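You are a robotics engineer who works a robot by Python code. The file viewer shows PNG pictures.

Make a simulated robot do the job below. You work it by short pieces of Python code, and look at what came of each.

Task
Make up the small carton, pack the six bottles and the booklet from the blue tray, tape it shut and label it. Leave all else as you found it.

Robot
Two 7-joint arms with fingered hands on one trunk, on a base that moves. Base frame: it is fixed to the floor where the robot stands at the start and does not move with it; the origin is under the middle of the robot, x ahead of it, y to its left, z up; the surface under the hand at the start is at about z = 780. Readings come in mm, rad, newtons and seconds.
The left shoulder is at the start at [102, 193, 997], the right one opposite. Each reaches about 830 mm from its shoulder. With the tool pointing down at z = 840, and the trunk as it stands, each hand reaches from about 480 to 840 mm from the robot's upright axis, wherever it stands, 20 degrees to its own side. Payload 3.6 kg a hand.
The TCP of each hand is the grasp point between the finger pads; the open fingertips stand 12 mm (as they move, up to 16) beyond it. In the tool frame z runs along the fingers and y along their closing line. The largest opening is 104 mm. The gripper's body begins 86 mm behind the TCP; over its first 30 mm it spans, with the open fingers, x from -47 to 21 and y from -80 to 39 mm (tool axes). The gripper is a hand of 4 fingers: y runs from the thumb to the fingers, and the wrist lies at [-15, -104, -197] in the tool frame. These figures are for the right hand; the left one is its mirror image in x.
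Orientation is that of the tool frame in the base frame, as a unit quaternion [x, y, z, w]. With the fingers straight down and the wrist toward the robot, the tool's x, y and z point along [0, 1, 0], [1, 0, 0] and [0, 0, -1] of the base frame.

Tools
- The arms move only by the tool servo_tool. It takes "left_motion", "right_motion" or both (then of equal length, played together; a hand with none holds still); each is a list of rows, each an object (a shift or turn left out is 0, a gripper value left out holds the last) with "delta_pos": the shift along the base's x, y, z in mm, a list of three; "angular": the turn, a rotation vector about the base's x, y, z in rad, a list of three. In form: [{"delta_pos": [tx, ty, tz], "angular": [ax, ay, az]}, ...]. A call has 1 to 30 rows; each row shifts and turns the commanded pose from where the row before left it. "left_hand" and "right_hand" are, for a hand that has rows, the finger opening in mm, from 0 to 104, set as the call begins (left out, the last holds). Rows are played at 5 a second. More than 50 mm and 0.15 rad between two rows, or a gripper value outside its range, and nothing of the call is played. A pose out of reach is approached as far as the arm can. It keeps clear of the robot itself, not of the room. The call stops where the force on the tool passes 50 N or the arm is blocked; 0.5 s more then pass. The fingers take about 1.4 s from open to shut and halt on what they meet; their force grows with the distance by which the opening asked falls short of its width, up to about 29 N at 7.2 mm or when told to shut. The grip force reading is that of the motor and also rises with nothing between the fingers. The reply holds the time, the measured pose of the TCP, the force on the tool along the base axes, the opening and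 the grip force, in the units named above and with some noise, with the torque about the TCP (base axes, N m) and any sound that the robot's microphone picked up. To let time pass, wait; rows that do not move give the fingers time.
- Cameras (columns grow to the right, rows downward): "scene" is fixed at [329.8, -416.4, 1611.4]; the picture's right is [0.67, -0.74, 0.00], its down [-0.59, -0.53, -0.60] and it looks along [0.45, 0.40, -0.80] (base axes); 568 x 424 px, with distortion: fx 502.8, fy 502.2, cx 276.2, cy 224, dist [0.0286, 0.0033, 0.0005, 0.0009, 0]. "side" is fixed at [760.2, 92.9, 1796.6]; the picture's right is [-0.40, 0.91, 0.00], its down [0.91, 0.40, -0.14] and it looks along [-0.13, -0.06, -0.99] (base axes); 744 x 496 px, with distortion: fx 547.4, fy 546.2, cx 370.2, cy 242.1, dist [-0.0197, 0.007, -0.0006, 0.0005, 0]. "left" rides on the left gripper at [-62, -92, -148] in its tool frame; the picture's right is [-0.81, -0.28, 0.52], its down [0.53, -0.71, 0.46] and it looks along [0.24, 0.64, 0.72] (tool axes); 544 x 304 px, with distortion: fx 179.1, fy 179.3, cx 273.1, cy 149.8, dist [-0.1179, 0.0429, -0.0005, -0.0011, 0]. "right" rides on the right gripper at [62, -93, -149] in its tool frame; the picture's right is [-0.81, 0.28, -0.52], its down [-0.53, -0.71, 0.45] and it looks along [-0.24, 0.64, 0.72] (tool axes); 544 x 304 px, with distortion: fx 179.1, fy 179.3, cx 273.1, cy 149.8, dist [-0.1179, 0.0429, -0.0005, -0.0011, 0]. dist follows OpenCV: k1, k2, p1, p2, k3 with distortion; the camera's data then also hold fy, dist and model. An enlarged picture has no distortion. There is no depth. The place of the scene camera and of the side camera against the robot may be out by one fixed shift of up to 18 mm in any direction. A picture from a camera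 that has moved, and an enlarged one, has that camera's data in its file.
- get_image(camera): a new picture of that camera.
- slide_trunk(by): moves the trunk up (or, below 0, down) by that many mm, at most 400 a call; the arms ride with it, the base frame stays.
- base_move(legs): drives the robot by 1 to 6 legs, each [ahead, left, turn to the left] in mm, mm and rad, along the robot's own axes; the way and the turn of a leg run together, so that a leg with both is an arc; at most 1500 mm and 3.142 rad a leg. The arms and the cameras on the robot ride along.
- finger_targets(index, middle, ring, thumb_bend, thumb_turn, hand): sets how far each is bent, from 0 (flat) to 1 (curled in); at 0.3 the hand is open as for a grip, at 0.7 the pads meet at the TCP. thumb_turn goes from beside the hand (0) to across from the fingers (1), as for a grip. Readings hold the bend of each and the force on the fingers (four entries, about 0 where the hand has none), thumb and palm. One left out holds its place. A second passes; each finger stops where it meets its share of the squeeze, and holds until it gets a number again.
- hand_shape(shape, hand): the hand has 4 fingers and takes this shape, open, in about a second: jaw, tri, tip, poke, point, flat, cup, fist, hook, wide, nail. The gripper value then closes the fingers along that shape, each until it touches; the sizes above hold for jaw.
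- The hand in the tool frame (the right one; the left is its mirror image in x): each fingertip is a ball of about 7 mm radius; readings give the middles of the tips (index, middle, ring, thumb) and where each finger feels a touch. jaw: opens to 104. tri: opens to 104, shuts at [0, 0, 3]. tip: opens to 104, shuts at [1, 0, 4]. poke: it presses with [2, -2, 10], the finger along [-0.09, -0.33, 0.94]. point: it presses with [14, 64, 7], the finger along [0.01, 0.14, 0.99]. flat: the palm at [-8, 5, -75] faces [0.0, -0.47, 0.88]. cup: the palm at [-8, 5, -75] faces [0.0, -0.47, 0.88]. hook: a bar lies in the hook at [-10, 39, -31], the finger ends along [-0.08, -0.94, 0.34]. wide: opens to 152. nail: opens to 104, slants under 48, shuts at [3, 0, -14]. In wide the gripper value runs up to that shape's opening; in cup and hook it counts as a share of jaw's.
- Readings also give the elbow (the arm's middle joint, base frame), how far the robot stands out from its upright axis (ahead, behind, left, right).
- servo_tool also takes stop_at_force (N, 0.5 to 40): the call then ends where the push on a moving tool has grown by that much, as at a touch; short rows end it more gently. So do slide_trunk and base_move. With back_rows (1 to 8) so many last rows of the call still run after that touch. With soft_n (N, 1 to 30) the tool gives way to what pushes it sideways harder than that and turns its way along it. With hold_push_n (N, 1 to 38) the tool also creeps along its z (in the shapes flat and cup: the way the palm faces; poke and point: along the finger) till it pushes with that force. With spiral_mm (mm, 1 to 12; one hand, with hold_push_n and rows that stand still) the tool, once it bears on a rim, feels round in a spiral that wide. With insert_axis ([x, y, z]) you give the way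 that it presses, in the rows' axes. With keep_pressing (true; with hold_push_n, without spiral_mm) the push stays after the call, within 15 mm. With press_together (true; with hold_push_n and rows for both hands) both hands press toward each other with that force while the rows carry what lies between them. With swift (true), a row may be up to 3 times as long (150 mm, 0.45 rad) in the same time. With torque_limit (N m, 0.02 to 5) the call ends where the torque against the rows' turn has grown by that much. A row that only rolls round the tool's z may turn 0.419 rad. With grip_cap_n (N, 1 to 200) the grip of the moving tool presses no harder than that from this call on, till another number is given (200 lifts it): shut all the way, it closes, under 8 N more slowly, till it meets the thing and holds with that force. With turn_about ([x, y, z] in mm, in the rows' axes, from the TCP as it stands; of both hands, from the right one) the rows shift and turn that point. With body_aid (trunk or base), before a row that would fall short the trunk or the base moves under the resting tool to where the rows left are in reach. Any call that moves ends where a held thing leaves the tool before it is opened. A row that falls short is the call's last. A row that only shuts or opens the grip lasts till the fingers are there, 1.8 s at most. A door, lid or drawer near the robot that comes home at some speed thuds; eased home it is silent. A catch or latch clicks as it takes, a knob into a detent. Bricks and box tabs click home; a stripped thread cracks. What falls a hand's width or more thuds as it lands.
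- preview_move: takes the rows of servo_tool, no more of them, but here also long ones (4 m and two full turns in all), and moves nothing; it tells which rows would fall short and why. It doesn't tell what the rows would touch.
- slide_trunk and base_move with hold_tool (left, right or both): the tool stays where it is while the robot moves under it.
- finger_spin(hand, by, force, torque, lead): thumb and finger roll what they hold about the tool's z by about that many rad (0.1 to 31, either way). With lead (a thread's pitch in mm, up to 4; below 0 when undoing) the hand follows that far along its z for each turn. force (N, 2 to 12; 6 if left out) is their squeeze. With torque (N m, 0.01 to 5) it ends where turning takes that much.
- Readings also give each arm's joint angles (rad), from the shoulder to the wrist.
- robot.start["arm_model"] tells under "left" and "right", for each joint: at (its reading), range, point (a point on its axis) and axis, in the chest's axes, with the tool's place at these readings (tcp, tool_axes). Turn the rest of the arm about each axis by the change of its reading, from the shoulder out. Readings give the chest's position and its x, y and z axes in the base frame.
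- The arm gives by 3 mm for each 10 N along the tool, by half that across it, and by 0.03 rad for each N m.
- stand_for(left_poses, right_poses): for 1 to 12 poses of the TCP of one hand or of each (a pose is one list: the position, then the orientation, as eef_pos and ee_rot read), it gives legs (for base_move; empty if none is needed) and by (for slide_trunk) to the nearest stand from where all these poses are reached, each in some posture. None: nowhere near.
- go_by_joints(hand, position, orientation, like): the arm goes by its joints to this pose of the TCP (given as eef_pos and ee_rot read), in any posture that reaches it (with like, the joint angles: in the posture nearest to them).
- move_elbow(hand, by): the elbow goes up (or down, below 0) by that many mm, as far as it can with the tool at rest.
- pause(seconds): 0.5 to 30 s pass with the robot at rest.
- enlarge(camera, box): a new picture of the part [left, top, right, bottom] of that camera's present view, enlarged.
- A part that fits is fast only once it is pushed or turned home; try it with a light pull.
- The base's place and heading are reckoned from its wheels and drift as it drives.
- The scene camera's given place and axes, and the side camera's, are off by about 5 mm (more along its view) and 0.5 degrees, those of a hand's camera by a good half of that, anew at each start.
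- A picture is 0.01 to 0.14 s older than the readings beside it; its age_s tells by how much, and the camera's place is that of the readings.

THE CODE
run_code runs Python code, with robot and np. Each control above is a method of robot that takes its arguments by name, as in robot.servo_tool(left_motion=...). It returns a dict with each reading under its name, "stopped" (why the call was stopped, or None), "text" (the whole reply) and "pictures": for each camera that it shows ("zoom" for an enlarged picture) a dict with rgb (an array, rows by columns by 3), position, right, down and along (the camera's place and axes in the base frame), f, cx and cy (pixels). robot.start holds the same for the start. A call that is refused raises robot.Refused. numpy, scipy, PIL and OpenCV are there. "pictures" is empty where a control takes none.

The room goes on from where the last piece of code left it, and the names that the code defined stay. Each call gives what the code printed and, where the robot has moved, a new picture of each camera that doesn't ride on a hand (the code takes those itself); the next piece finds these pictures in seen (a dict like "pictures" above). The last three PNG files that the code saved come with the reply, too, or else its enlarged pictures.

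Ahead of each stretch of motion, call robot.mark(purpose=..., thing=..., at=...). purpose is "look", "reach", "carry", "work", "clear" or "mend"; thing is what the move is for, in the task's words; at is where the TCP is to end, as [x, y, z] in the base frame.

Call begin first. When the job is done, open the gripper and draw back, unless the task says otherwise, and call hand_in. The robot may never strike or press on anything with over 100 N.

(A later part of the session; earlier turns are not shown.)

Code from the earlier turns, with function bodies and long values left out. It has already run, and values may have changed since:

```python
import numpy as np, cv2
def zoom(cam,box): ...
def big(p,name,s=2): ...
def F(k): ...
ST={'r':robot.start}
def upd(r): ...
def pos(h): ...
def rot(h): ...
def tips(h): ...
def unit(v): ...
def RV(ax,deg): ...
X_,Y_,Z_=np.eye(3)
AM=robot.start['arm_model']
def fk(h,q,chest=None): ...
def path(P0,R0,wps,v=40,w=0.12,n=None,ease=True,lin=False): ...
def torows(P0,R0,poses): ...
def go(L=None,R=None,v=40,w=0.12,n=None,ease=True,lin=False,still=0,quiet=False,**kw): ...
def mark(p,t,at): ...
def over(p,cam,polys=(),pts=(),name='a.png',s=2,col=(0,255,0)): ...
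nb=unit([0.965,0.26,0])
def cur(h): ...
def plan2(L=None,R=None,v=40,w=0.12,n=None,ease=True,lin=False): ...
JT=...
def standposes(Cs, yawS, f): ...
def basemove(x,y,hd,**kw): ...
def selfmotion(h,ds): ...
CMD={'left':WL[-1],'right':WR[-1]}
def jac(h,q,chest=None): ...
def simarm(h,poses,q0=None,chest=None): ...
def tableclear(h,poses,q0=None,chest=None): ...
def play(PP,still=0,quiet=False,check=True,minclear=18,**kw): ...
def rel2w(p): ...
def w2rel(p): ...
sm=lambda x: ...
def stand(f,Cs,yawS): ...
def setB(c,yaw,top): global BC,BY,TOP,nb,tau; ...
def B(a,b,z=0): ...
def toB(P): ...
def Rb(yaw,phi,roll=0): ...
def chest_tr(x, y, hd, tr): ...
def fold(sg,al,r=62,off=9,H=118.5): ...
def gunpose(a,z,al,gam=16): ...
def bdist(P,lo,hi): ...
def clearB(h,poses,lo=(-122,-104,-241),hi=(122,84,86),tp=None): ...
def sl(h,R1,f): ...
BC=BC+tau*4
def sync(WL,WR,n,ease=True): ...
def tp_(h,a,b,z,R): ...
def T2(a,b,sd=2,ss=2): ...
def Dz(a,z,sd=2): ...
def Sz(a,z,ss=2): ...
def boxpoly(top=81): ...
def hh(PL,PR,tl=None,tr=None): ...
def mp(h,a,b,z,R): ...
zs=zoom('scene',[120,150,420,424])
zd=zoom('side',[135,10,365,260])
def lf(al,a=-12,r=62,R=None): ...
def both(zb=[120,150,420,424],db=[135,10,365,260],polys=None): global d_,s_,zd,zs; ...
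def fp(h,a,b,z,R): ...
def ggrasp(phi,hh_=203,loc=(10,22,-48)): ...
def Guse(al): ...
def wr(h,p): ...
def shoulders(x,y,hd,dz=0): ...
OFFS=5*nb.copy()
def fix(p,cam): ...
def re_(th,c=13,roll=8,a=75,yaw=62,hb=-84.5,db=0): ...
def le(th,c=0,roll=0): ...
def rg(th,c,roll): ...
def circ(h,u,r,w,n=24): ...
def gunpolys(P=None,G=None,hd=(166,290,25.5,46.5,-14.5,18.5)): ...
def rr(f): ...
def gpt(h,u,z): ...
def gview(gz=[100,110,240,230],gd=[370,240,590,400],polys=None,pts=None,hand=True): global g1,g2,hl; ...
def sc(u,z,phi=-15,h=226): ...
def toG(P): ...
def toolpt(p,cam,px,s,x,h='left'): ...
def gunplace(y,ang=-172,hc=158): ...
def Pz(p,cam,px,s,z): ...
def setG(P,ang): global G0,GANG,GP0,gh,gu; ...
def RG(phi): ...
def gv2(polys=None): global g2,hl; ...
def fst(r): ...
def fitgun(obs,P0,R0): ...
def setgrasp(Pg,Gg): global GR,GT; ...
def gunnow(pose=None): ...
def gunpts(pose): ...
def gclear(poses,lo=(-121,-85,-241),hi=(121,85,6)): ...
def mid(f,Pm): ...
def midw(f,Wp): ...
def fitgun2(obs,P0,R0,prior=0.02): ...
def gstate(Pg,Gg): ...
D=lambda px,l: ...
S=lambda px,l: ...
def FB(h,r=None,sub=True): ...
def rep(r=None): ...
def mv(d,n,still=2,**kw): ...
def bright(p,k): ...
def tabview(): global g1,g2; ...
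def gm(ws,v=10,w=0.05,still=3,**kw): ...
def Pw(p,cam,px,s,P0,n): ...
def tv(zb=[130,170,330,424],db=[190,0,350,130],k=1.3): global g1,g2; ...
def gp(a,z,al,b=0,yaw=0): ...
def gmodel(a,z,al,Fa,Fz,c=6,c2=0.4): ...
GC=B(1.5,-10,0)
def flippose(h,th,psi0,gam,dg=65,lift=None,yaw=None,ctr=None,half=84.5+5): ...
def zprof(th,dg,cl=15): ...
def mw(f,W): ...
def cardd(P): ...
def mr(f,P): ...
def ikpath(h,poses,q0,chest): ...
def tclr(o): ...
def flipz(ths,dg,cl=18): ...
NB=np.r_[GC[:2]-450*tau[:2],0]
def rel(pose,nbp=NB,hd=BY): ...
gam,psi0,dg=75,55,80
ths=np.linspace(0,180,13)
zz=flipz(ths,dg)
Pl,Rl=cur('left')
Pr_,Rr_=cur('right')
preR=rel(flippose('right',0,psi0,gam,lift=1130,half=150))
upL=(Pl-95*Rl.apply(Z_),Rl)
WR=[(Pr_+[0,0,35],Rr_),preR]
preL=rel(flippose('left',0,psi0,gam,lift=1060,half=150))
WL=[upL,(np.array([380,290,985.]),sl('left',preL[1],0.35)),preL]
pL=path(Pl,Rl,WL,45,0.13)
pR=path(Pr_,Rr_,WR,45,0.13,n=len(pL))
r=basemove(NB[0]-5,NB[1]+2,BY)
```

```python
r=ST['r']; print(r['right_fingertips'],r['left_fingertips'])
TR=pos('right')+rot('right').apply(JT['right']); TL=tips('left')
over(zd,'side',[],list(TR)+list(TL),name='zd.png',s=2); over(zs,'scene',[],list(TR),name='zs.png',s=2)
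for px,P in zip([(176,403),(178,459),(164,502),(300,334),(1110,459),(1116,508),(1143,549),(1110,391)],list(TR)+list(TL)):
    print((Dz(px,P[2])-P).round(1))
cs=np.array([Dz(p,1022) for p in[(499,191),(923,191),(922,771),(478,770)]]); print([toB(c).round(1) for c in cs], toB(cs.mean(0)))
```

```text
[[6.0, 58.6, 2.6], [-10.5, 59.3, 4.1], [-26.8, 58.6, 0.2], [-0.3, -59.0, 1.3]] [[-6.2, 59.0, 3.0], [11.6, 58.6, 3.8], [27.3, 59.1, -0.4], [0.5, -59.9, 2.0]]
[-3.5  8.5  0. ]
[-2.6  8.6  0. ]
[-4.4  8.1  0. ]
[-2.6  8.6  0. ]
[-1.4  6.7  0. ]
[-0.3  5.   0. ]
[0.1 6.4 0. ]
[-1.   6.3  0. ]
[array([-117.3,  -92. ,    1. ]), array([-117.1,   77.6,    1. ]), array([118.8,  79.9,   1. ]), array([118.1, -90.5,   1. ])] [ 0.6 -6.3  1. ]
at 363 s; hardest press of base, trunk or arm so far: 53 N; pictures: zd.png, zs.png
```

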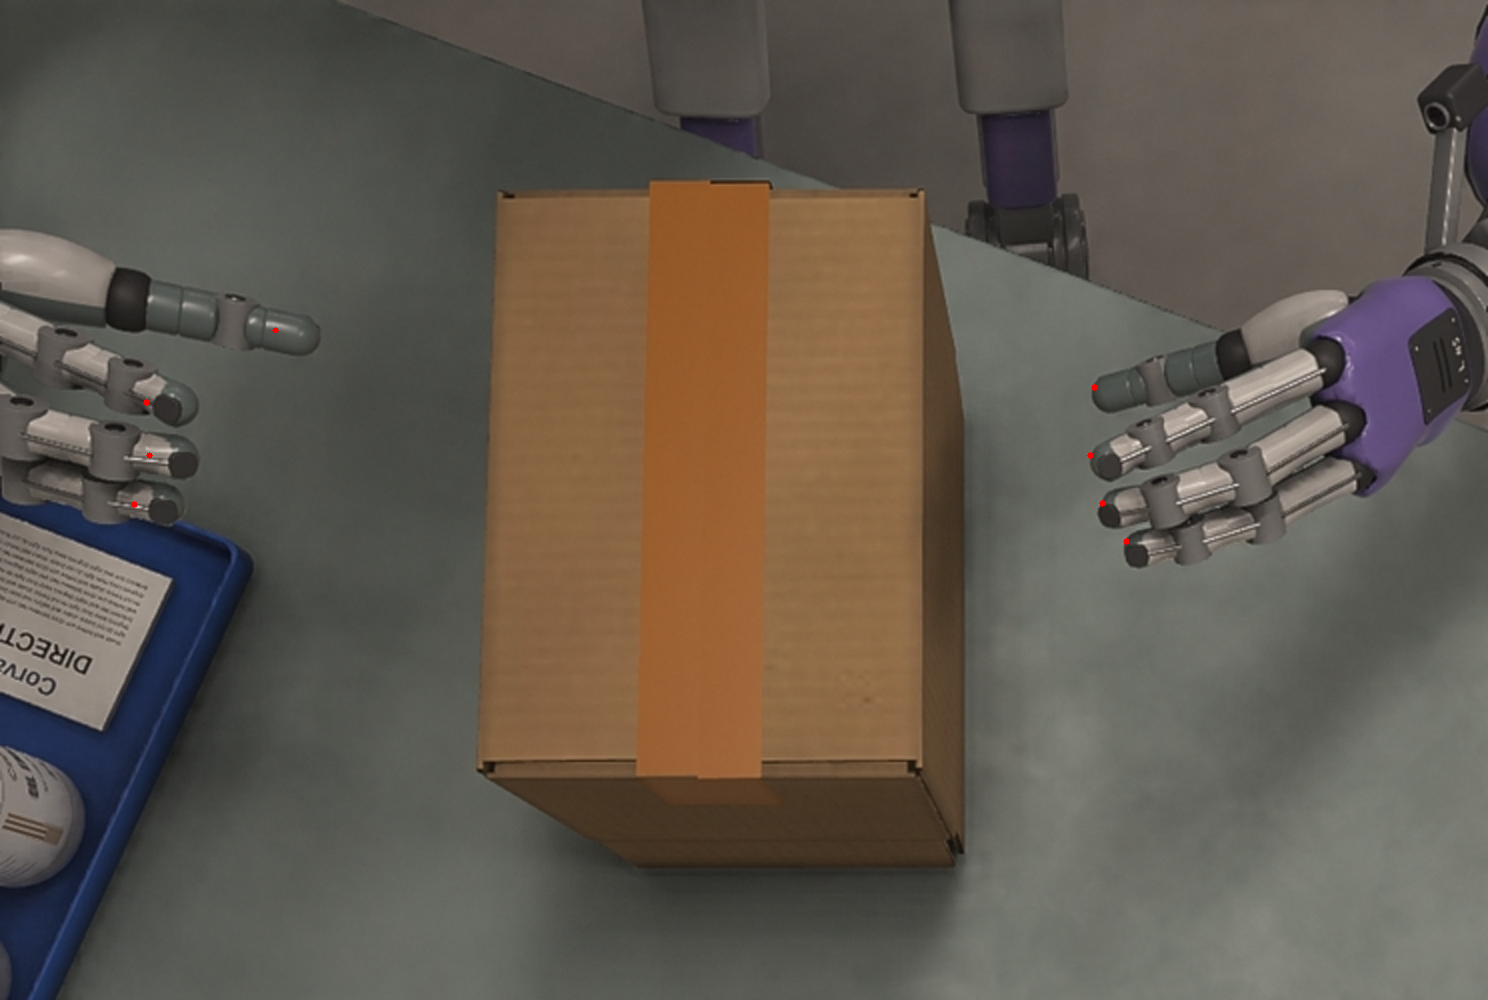

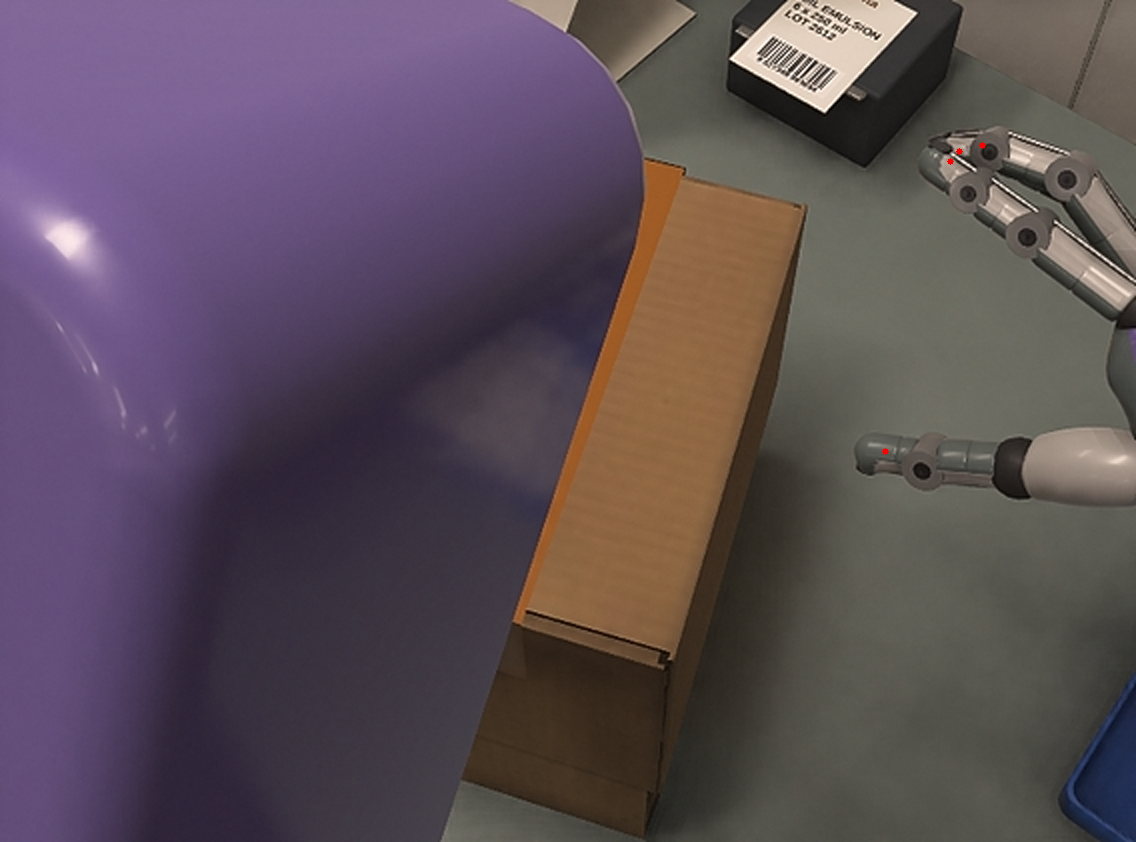

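```python
OFFS=np.array(OFFS,float)+[-2,7.3,0]; d_=fix(zd,'side')
cs=np.array([Dz(p,1022) for p in[(499,191),(923,191),(922,771),(478,770)]]); setB(cs.mean(0),24.4,1021); GC=BC.copy(); print(OFFS,BC)
ths=np.linspace(0,180,13); zz=flipz(ths,dg)
WL=[flippose('left',0,psi0,gam,lift=zz[0]+35,half=125),flippose('left',0,psi0,gam,lift=zz[0],half=101)]
WR=[flippose('right',0,psi0,gam,lift=zz[0]+45,half=130),flippose('right',0,psi0,gam,lift=zz[0],half=101)]
PP,n=plan2(WL,WR,30,0.1)
for h in PP:
    print(clearB(h,PP[h],lo=(-121,-85,-241),hi=(121,85,6)))
    seq=PP[h]+[flippose(h,t,psi0,gam,lift=z,half=90) for t,z in zip(ths,zz)]
    print(robot.preview_move(**{h+'_motion':torows(*cur(h),seq)})['text'])
mark('reach','carton, to turn it over',WR[-1][0])
r=play(PP,still=2); print(r['left_elbow'],r['right_elbow'],r['left_joint angles'],r['right_joint angles'],r['chest position'])
```

```text
[-3.7 12.   0. ] [ 591.4 -172.4 1021. ]
[64, 58, 51, 43, 33, 23, 13, 8]
every row is in reach
left fingertips at the last pose, as now bent (base frame): [[527.0, -103.0, 808.0], [513.0, -105.0, 818.0], [499.0, -103.0, 826.0], [585.0, -74.0, 908.0]]
[58, 45, 43, 41, 39, 32, 15, 7]
every row is in reach
right fingertips at the last pose, as now bent (base frame): [[601.0, -264.0, 809.0], [589.0, -273.0, 818.0], [582.0, -285.0, 826.0], [660.0, -241.0, 908.0]]
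t 367.1 stopped: None
l pos [548.  -75.4 946.8] F [ 0.4 -0.7  0. ] T [0.0, 0.01, 0.03] gap 104.0 grip 0.0 ff [0.1, 0.0, 0.1, 0.0, 0.0, 0.0]
r pos [ 630.9 -265.6  946.8] F [ 0.9 -0.4 -0.4] T [-0.01, 0.03, 0.02] gap 96.3 grip 0.1 ff [0.1, 0.0, 0.0, 0.1, 0.1, 0.0]
   left_mean force [0.01, -0.46, -0.1]
   right_mean force [-0.24, 0.19, -0.25]
   right off by [-2.9  1.7  0.9] 0.3 deg
[110.8, -30.9, 861.5] [375.9, -616.4, 861.8] [0.447, 0.435, -0.033, 1.854, 2.368, -0.836, -1.044] [0.405, 0.424, 0.026, 1.874, 2.356, -0.853, -1.025] [227.7, -334.5, 1155.6]
at 367 s; hardest press of base, trunk or arm so far: 53 N; pictures: scene, side
```

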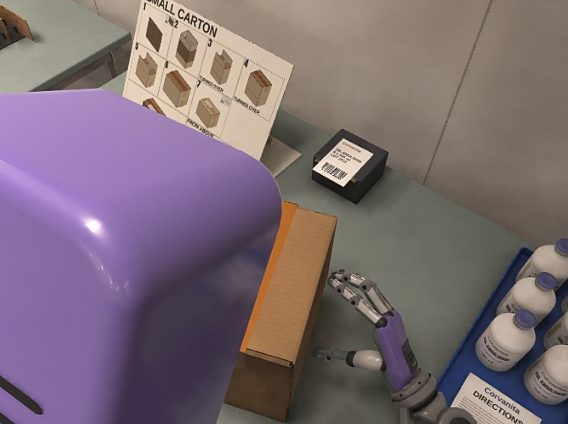

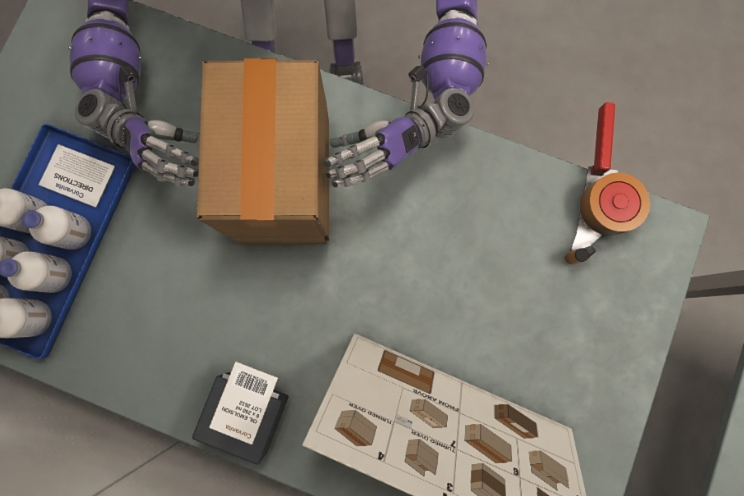

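```python
mark('reach','squeeze the carton between both hands',flippose('right',0,psi0,gam,lift=zz[0],half=89)[0])
r=go([flippose('left',0,psi0,gam,lift=zz[0],half=88.5)],[flippose('right',0,psi0,gam,lift=zz[0],half=88.5)],v=5,still=3)
print(FB('left',sub=False),FB('right'),toB(tips('left')[0]),[toB(t).round(1) for t in tips('right')])
```

```text
t 369.5 stopped: None
l pos [551.4 -87.8 945.5] F [-1.9  4.5 -0.5] T [-0.15, -0.1, 0.15] gap 98.2 grip 0.0 ff [2.7, 1.6, 0.0, 0.0, 0.7, 0.0]
r pos [ 630.2 -260.6  946.3] F [ 1.1 -4.8 -0.3] T [0.09, 0.06, -0.09] gap 98.0 grip 0.0 ff [3.5, 0.4, 0.1, 0.0, 1.1, 0.0]
   left_mean force [-2.19, 4.59, -0.47]
   left_touch [[-7.4, 58.7, 8.1], [7.6, 62.6, 11.2], None, [-2.4, -58.9, 8.5]]
   right_mean force [1.84, -4.25, -0.13]
   right_touch [[7.8, 60.1, 8.1], [-6.6, 61.8, 12.0], None, [2.4, -59.5, 7.8]]
   right off by [ 1.6 -4.7  0.4] 0.5 deg
[-0.1  5.1 -0.5] [-0.1 -4.6 -0.1] [ 28.4  90.7 -24.1] [array([ 28.6, -91.8, -23.6]), array([ 42.1, -95.5, -32.6]), array([  53.7, -103.6,  -41.6]), array([ -35.1,  -94.7, -124. ])]
at 370 s; hardest press of base, trunk or arm so far: 53 N; pictures: scene, side
```

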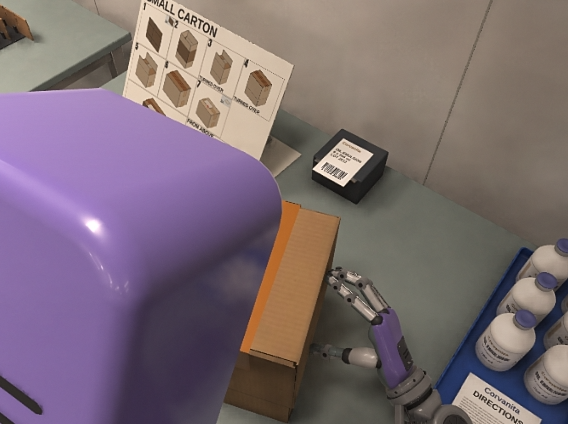

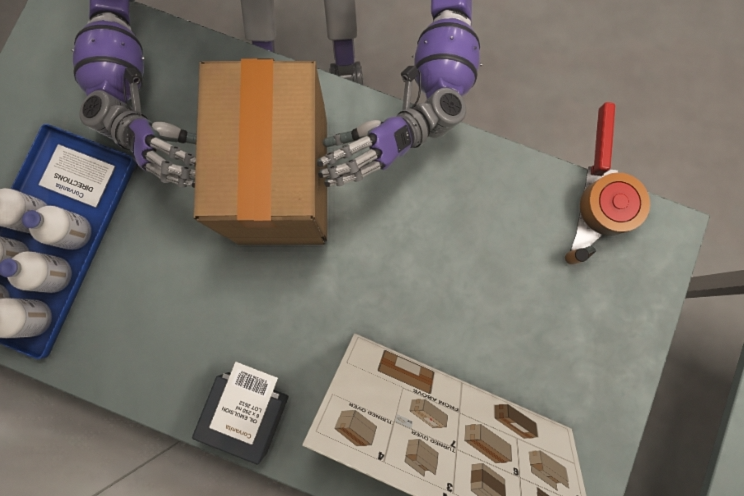

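```python
HF=84
mark('carry','turn the carton over',flippose('right',180,psi0,gam,lift=860,half=HF)[0])
FP=lambda h,t,z,hf=None: flippose(h,t,psi0,gam,lift=z,half=HF if hf is None else hf)
PP={h:[FP(h,0,zz[0],86),FP(h,0,zz[0],HF),FP(h,0,zz[0]+1),FP(h,0,zz[0]+8),FP(h,2,zz[0]+18),FP(h,4,zz[0]+26)] for h in('left','right')}
r=play(PP,still=2)
print(FB('left',sub=False),FB('right'))
```

```text
t 372.1 stopped: None
l pos [551.2 -85.6 969.7] F [-7.9 17.6 -0.9] T [-0.38, -0.14, 0.22] gap 93.1 grip 0.0 ff [13.5, 0.0, 0.0, 0.1, 5.8, 0.1]
r pos [ 632.7 -259.6  971.8] F [  7.6 -17.6  -0.4] T [0.34, 0.11, -0.24] gap 92.3 grip 0.1 ff [13.2, 0.1, 0.1, 0.0, 6.0, 0.0]
   left_mean force [-8.1, 17.03, -0.08]
   left_touch [[-8.4, 60.0, 9.1], None, None, [-3.4, -65.2, 8.0]]
   right_mean force [7.93, -17.61, -0.87]
   right_touch [[9.7, 60.0, 8.3], None, None, [3.9, -64.6, 8.0]]
   left off by [-3.8  7.9 -2.3] 1.2 deg
   right off by [ 5.9 -7.8 -0.2] 1.3 deg
[-0.3 18.9 -0.1] [ -0.1 -19.3  -0.9]
at 372 s; hardest press of base, trunk or arm so far: 53 N; pictures: scene, side
```

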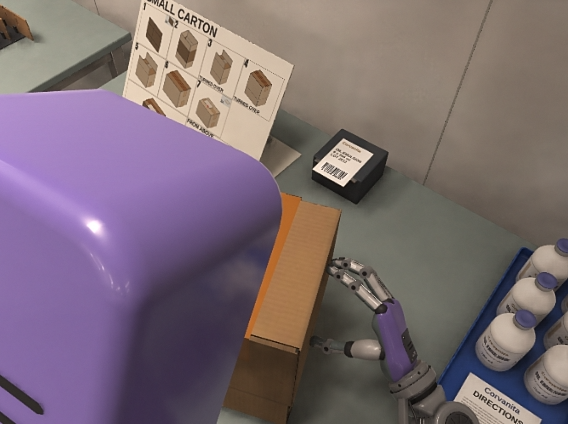

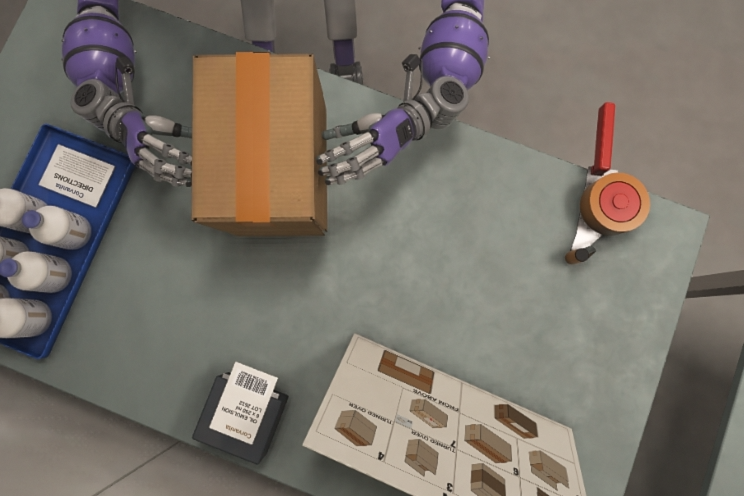

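```python
HF=84.5
n=29; wt=np.ones(n); wt[0]=.5; wt[-1]=.4; wt[-2]=.8
tt=4+176*np.cumsum(wt)/wt.sum(); z2=flipz(tt,dg,cl=20); z2[0]=max(z2[0],zz[0]+36); z2[-1]=872; z2[-2]=max(z2[-2],884)
print(np.c_[tt,z2,z2-np.array([zprof(t,dg) for t in tt])].round().T)
PP={h:[FP(h,t,z) for t,z in zip(tt,z2)] for h in('left','right')}
r=play(PP,still=1)
print(FB('left',sub=False),FB('right'),r['left_elbow'],r['right_elbow'],r['left_joint angles'],r['right_joint angles'])
```

```text
[[   7.   14.   20.   26.   33.   39.   45.   52.   58.   64.   71.   77.   83.   90.   96.  102.  109.  115.  122.  128.  134.  141.  147.  153.  160.  166.
   172.  177.  180.]
 [ 982.  993.  998. 1001. 1003. 1003.  999.  996.  993.  990.  987.  984.  981.  978.  975.  972.  969.  966.  963.  960.  953.  944.  935.  925.  916.  905.
   885.  884.  872.]
 [  22.   24.   22.   19.   19.   18.   18.   20.   24.   31.   39.   50.   63.   78.   67.   58.   50.   44.   39.   36.   31.   26.   22.   20.   19.   18.
     9.   19.   12.]]
t 380.9 stopped: None
l pos [550.5 -88.  865.7] F [-8.4 17.6 -0.8] T [0.34, 0.17, -0.15] gap 91.7 grip 0.1 ff [13.3, 0.0, 0.0, 0.0, 5.7, 0.0]
r pos [ 633.1 -258.7  866.4] F [  7.4 -17.8  -0.5] T [-0.41, -0.25, 0.17] gap 90.9 grip 0.1 ff [13.9, 0.0, 0.0, 0.0, 5.2, 0.0]
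   left_touch [[-8.5, 58.6, 8.8], None, None, [-4.5, -66.0, 7.2]]
   right_touch [[10.7, 60.6, 9.9], None, None, [6.4, -63.6, 7.9]]
   left off by [-5.4  4.6 -5.9] 1.3 deg
   right off by [ 5.  -6.9 -5.2] 1.4 deg
[-0.4 19.5 -0.8] [ -0.6 -19.3  -0.5] [297.4, 116.9, 1069.2] [613.0, -584.7, 1060.7] [1.806, 0.73, -1.815, 1.211, 2.695, -1.468, 1.761] [1.74, 0.784, -1.693, 1.213, 2.615, -1.501, 1.785]
at 381 s; hardest press of base, trunk or arm so far: 53 N; pictures: scene, side
```

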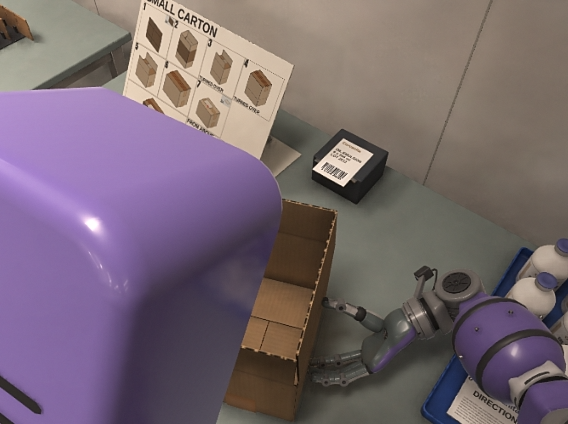

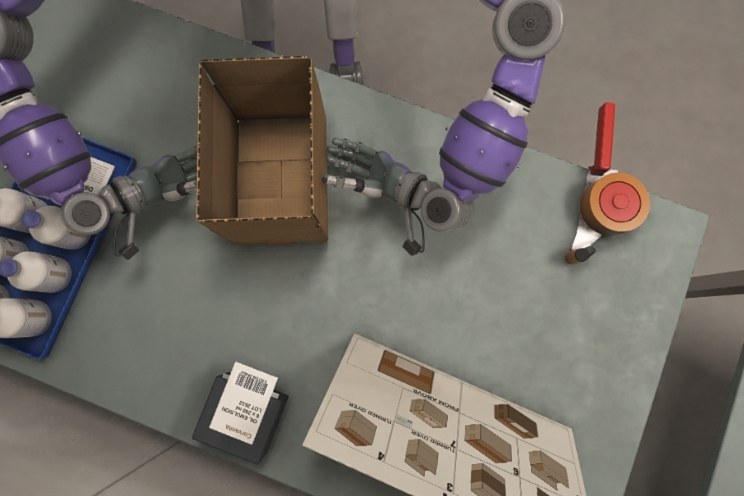

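```python
zd=zoom('side',[0,130,170,370]); d_=fix(zd,'side'); zs=zoom('scene',[420,220,568,424]); s_=fix(zs,'scene')
q=np.array(ST['r']['right_joint angles']); pts=fk('right',q)[2]; print(pts.round(), wr('right',(pos('right'),rot('right'))))
over(zd,'side',[],[pts[3],pts[5]],name='zd.png',s=2); over(zs,'scene',[],[pts[5]],name='zs.png',s=2)
```

```text
[[ 295. -441. 1146.]
 [ 324. -502. 1146.]
 [ 408. -535. 1123.]
 [ 613. -587. 1060.]
 [ 686. -540. 1018.]
 [ 796. -400.  936.]
 [ 753. -373.  915.]] [ 794.7 -396.4  935.4]
at 383 s; hardest press of base, trunk or arm so far: 53 N; pictures: zd.png, zs.png
```

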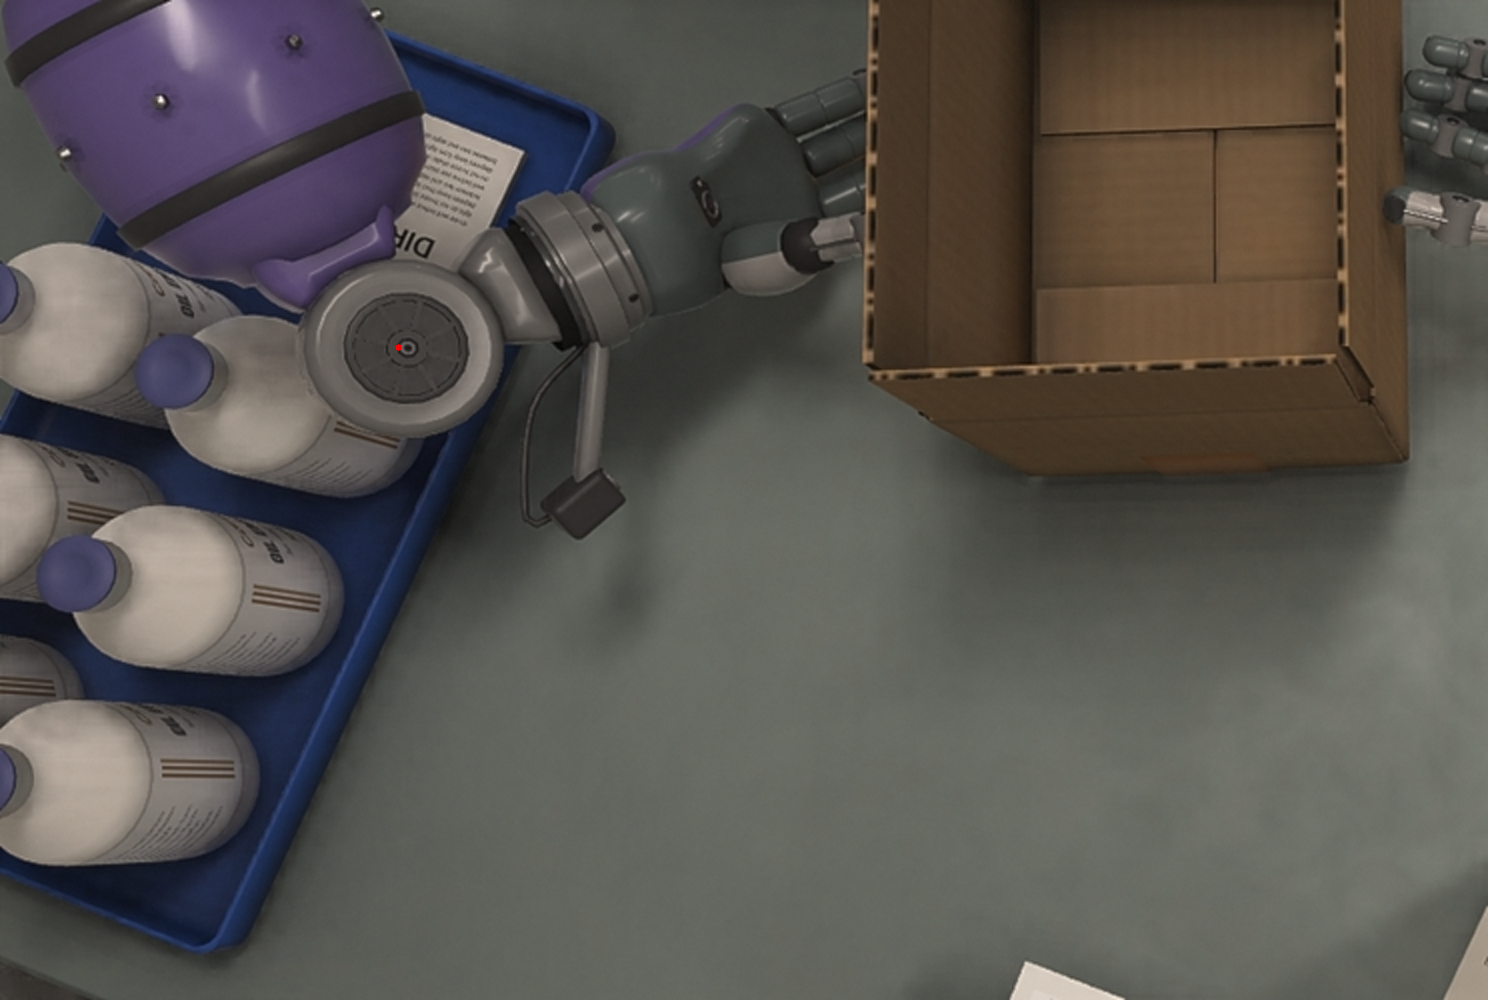

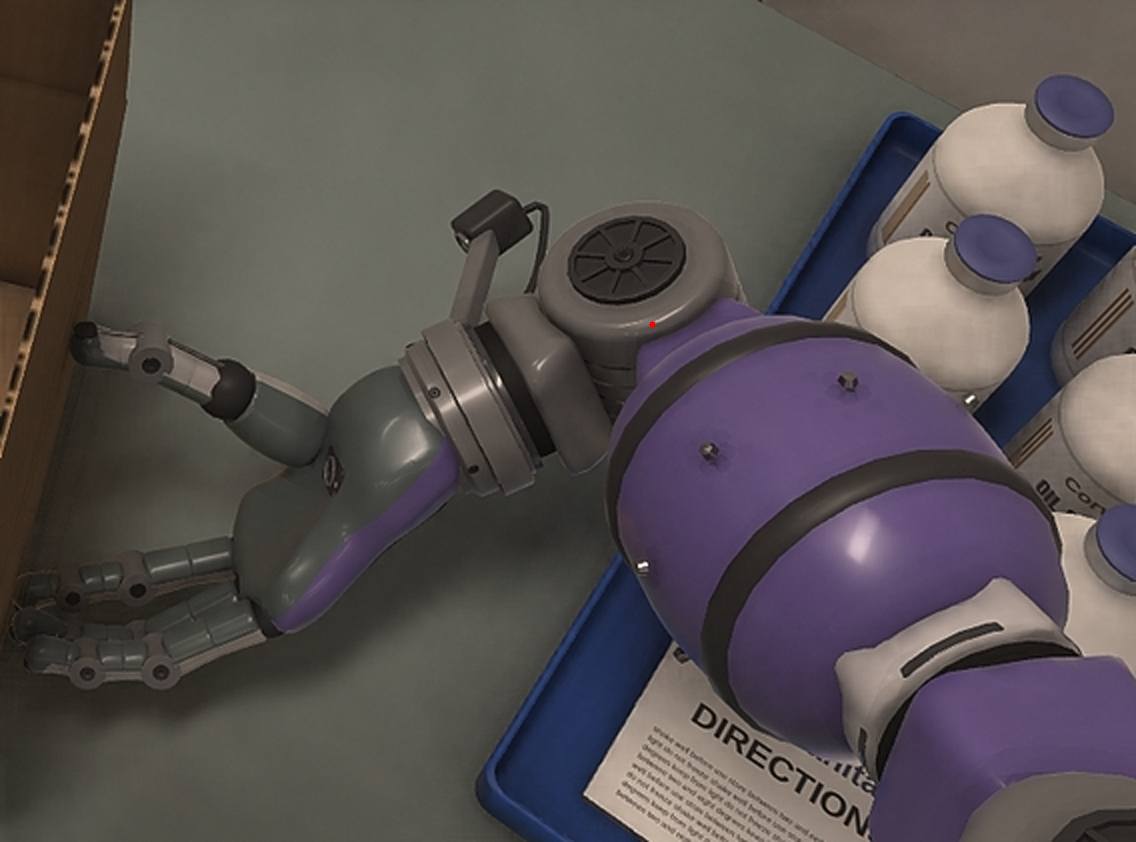

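```python
c2=T2((76,572),(997,247)); print(c2)
ztop=c2[0][2] if isinstance(c2,tuple) else c2[2]
print(Dz((173,370),ztop),Sz((1075,105),ztop))
GC2=GC+25*nb-4*tau
FP2=lambda h,z,f=1,hf=None: flippose(h,180,psi0,gam,lift=z,half=HF if hf is None else hf,ctr=GC+(GC2-GC)*f)
mark('carry','set the carton down upright',FP2('right',864)[0])
PP={h:[FP2(h,872,.25),FP2(h,872,.65),FP2(h,870.5,.95),FP2(h,868),FP2(h,866),FP2(h,864.5)] for h in('left','right')}
r=play(PP,still=3)
print(FB('left',sub=False),FB('right'))
```

```text
(array([ 923.6, -480.1,  920.5]), [0.0, 0.0])
[ 839.5 -484.2  920.5] [1007.4 -475.6  920.5]
t 385.4 stopped: None
l pos [539.2 -66.4 861.9] F [-7.8 16.4 -0.3] T [0.3, 0.1, -0.15] gap 91.5 grip 0.0 ff [12.0, 0.0, 0.0, 0.1, 6.1, 0.1]
r pos [ 620.9 -238.8  861.7] F [  8.5 -17.3  -1.1] T [-0.35, -0.15, 0.14] gap 90.4 grip 0.1 ff [12.1, 0.0, 0.0, 0.0, 5.9, 0.0]
   left_mean force [-7.37, 16.36, -0.07]
   left_touch [[-9.7, 59.5, 9.6], None, None, [-4.8, -64.6, 7.8]]
   right_mean force [7.4, -16.29, -1.3]
   right_touch [[9.5, 61.1, 8.7], None, None, [5.2, -63.2, 8.2]]
   left off by [-2.7  5.1 -2.2] 1.2 deg
   right off by [ 6.8 -8.2 -2.4] 1.2 deg
[ 0.  17.9 -0.1] [  0.  -17.9  -1.3]
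at 386 s; hardest press of base, trunk or arm so far: 53 N; pictures: scene, side
```

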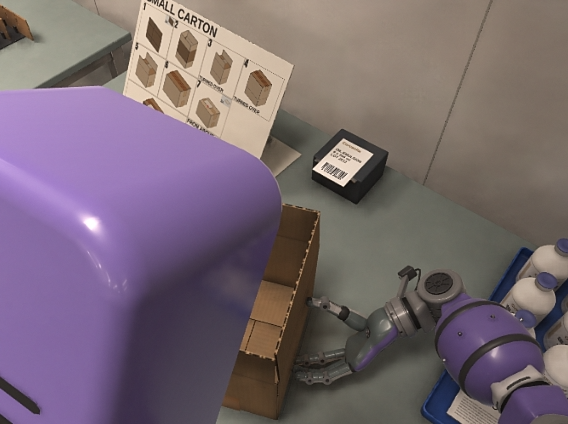

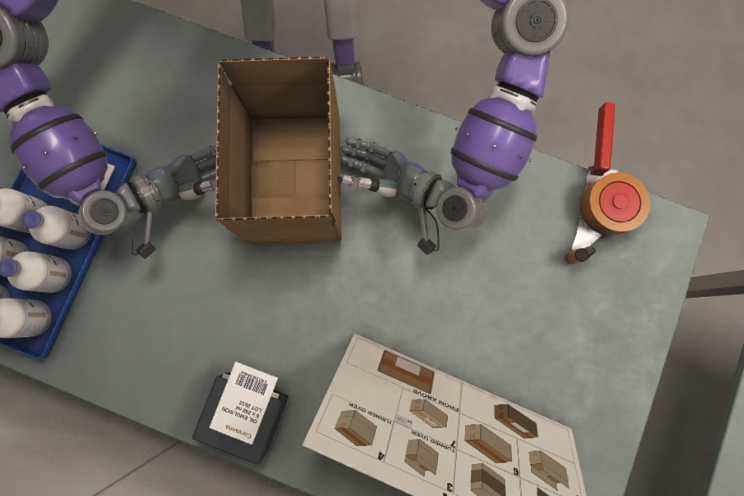

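```python
PP={h:[FP2(h,862.5),FP2(h,861)] for h in('left','right')}
r=play(PP,still=3)
print(FB('left',sub=False),FB('right'))
```

```text
t 388.9 stopped: None
l pos [537.5 -66.4 856.1] F [-7.1 17.9  1.8] T [0.43, 0.09, -0.16] gap 91.5 grip 0.0 ff [13.9, 0.0, 0.0, 0.1, 4.7, 0.1]
r pos [ 619.4 -239.6  858.1] F [  8.2 -16.8   1. ] T [-0.51, -0.24, 0.27] gap 90.8 grip 0.1 ff [14.4, 0.0, 0.0, 0.0, 4.1, 0.0]
   left_mean force [-7.1, 16.93, 1.84]
   left_touch [[-8.4, 57.8, 10.3], None, None, [-3.8, -64.7, 8.2]]
   right_mean force [7.68, -16.36, 0.75]
   right_touch [[9.6, 60.4, 8.9], None, None, [4.1, -63.4, 8.0]]
   left off by [-4.4  5.1 -4.5] 1.3 deg
   right off by [ 5.3 -9.  -2.5] 1.7 deg
[ 0.5 18.4  1.8] [  0.2 -18.1   0.8]
at 389 s; hardest press of base, trunk or arm so far: 53 N; pictures: scene, side
```

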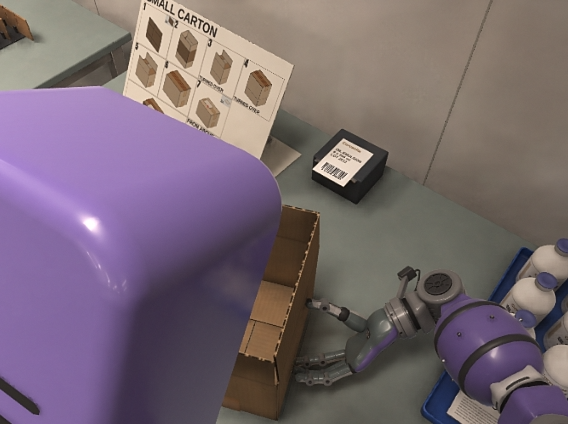

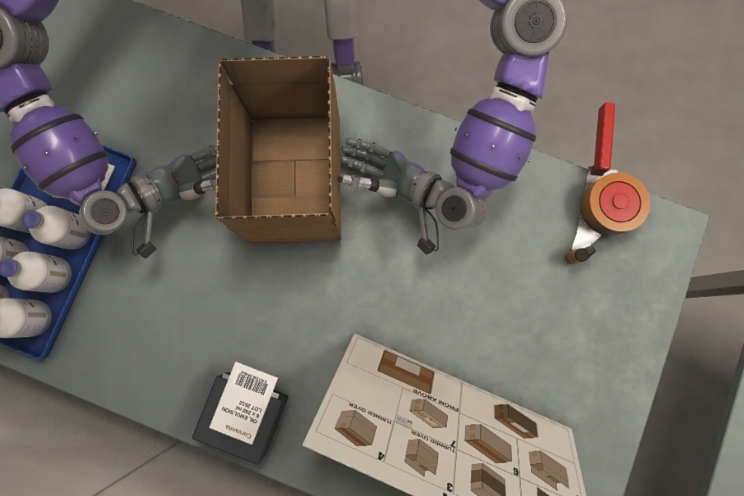

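```python
zd=zoom('side',[60,40,360,280]); d_=fix(zd,'side'); zs=zoom('scene',[280,240,480,424]); s_=fix(zs,'scene')
m=AM['right']; TA=np.array(m['tool_axes']); ax=TA@np.array(m['axis'][6]); W0=TA@(np.array(m['point'][5])-np.array(m['tcp'])); print(ax.round(3),W0.round(1),TA@(np.array(m['point'][6])-np.array(m['tcp'])))
def ring(c,n,r,k=24):
    n=unit(n); e=unit(np.cross(n,[1,0.01,0])); f=np.cross(n,e); return [c+r*(np.cos(t)*e+np.sin(t)*f) for t in np.linspace(0,2*np.pi,k+1)]
P,R=pos('right'),rot('right')
pl=[P+R.apply(np.array(ring(W0+s*ax,ax,rr))) for s,rr in((68,34),(92,32))]
over(zd,'side',pl,list(tips('right')),name='zd.png',s=2); over(zs,'scene',pl,list(tips('right')),name='zs.png',s=2)
```

```text
[0.  0.6 0.8] [ -15.  -104.5 -197.2] [ -15.   -71.3 -153.3]
at 391 s; hardest press of base, trunk or arm so far: 53 N; pictures: zd.png, zs.png
```

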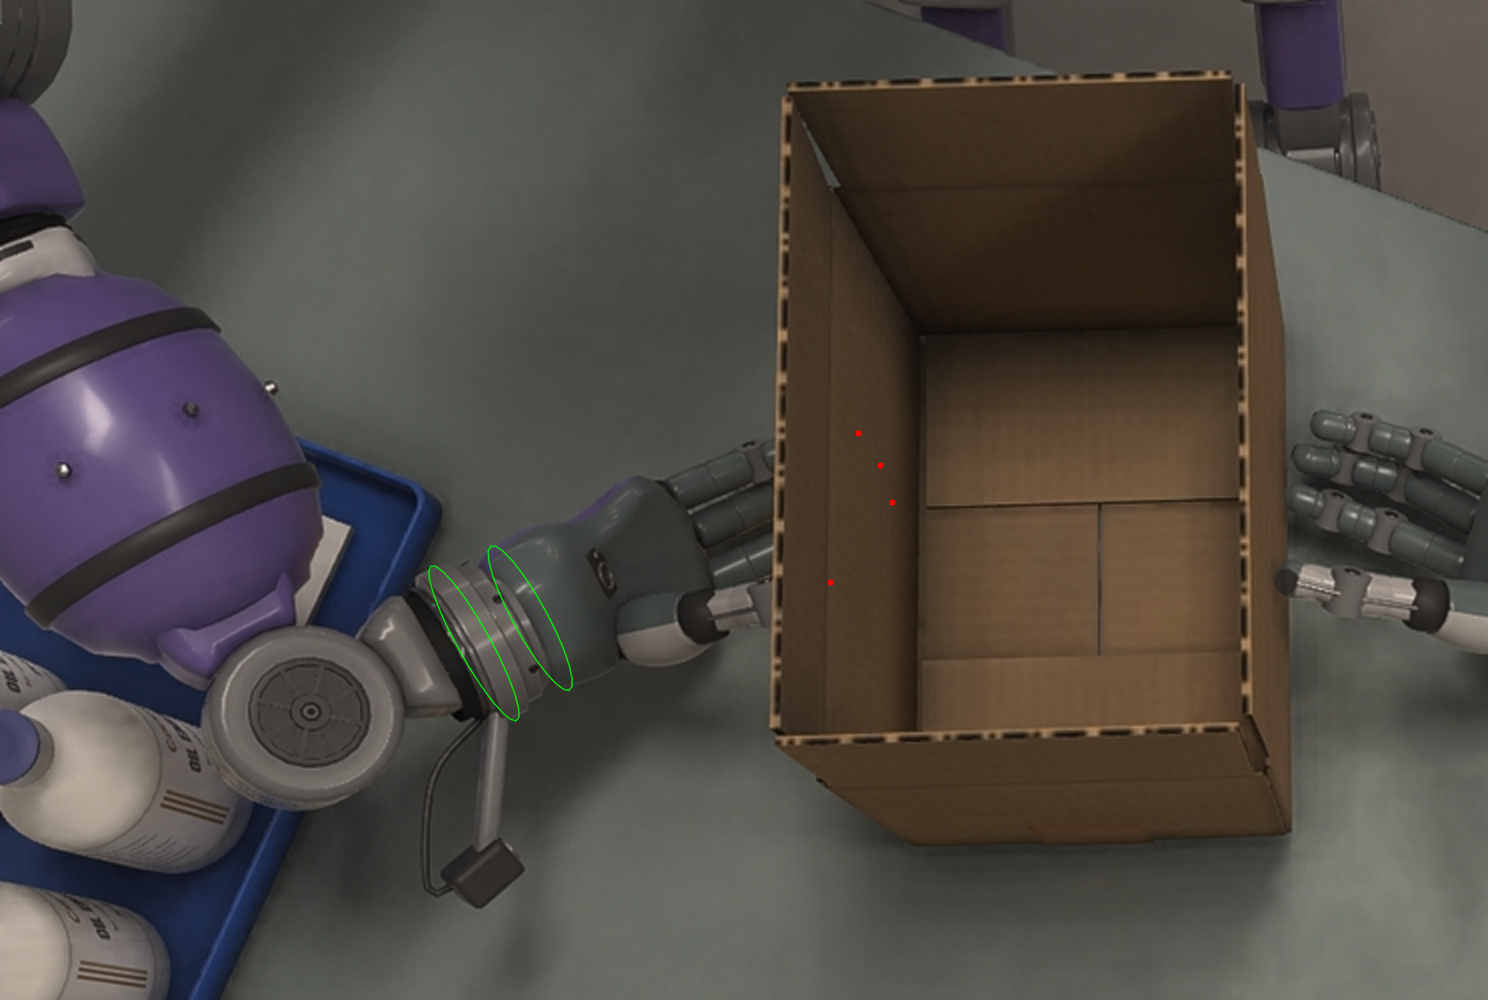

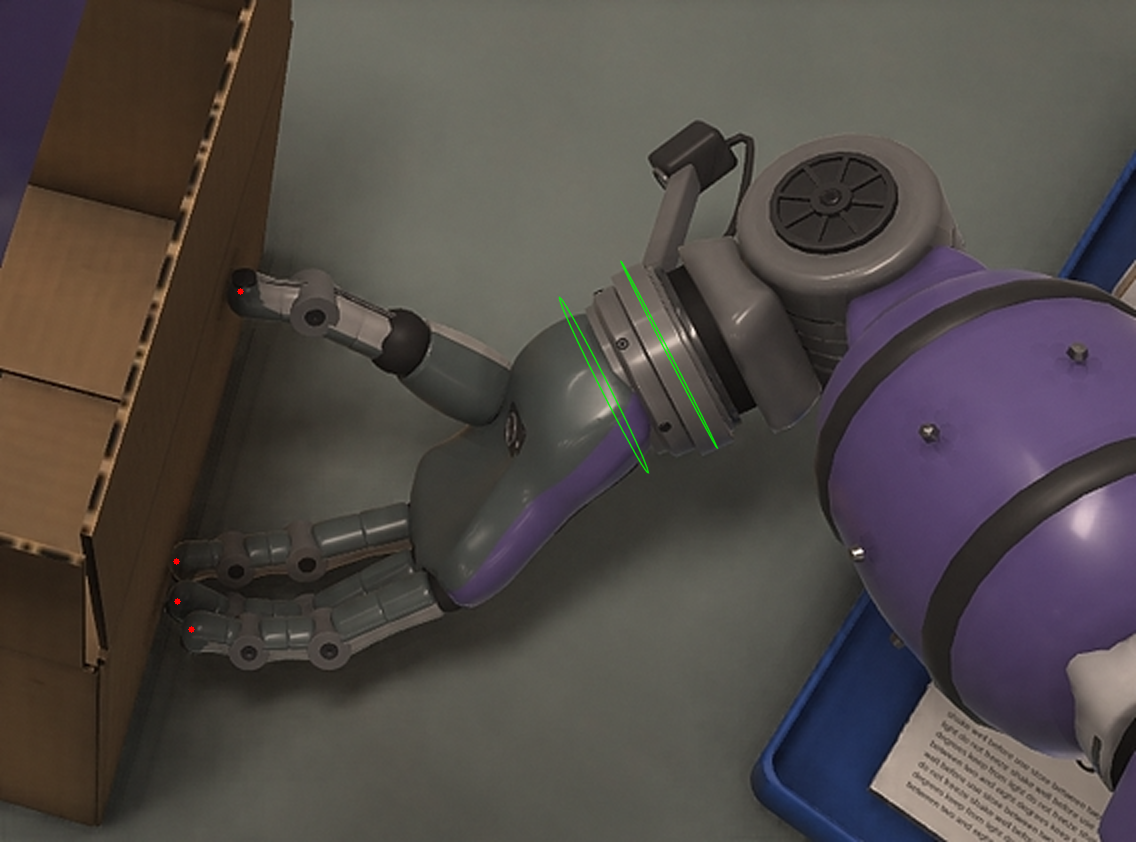

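```python
mark('clear','let go of the carton',FP2('right',905,1,116)[0])
PP={h:[FP2(h,862,1,90),FP2(h,864,1,100),FP2(h,880,1,110),FP2(h,905,1,116)] for h in('left','right')}
r=play(PP)
zd=zoom('side',[190,40,370,260]); d_=fix(zd,'side'); zs=zoom('scene',[200,180,380,424]); s_=fix(zs,'scene')
big(bright(zd,1.5),'zd.png',2); big(bright(zs,1.5),'zs.png',2)
```

```text
t 393.2 stopped: None
l pos [526.4 -47.8 901.2] F [-0.2  0.   0.1] T [0.02, 0.02, 0.0] gap 100.9 grip 0.1 ff [0.1, 0.0, 0.0, 0.0, 0.0, 0.0]
r pos [ 627.7 -262.4  902.7] F [ 0.1 -0.1  0. ] T [0.02, 0.01, -0.03] gap 98.6 grip 0.0 ff [0.0, 0.0, 0.1, 0.0, 0.0, 0.1]
   left off by [-2.5 -5.  -3.4] 0.2 deg
   right off by [ 0.6 -3.1 -1.9] 0.5 deg
at 393 s; hardest press of base, trunk or arm so far: 53 N; pictures: scene, side, zd.png, zs.png
```

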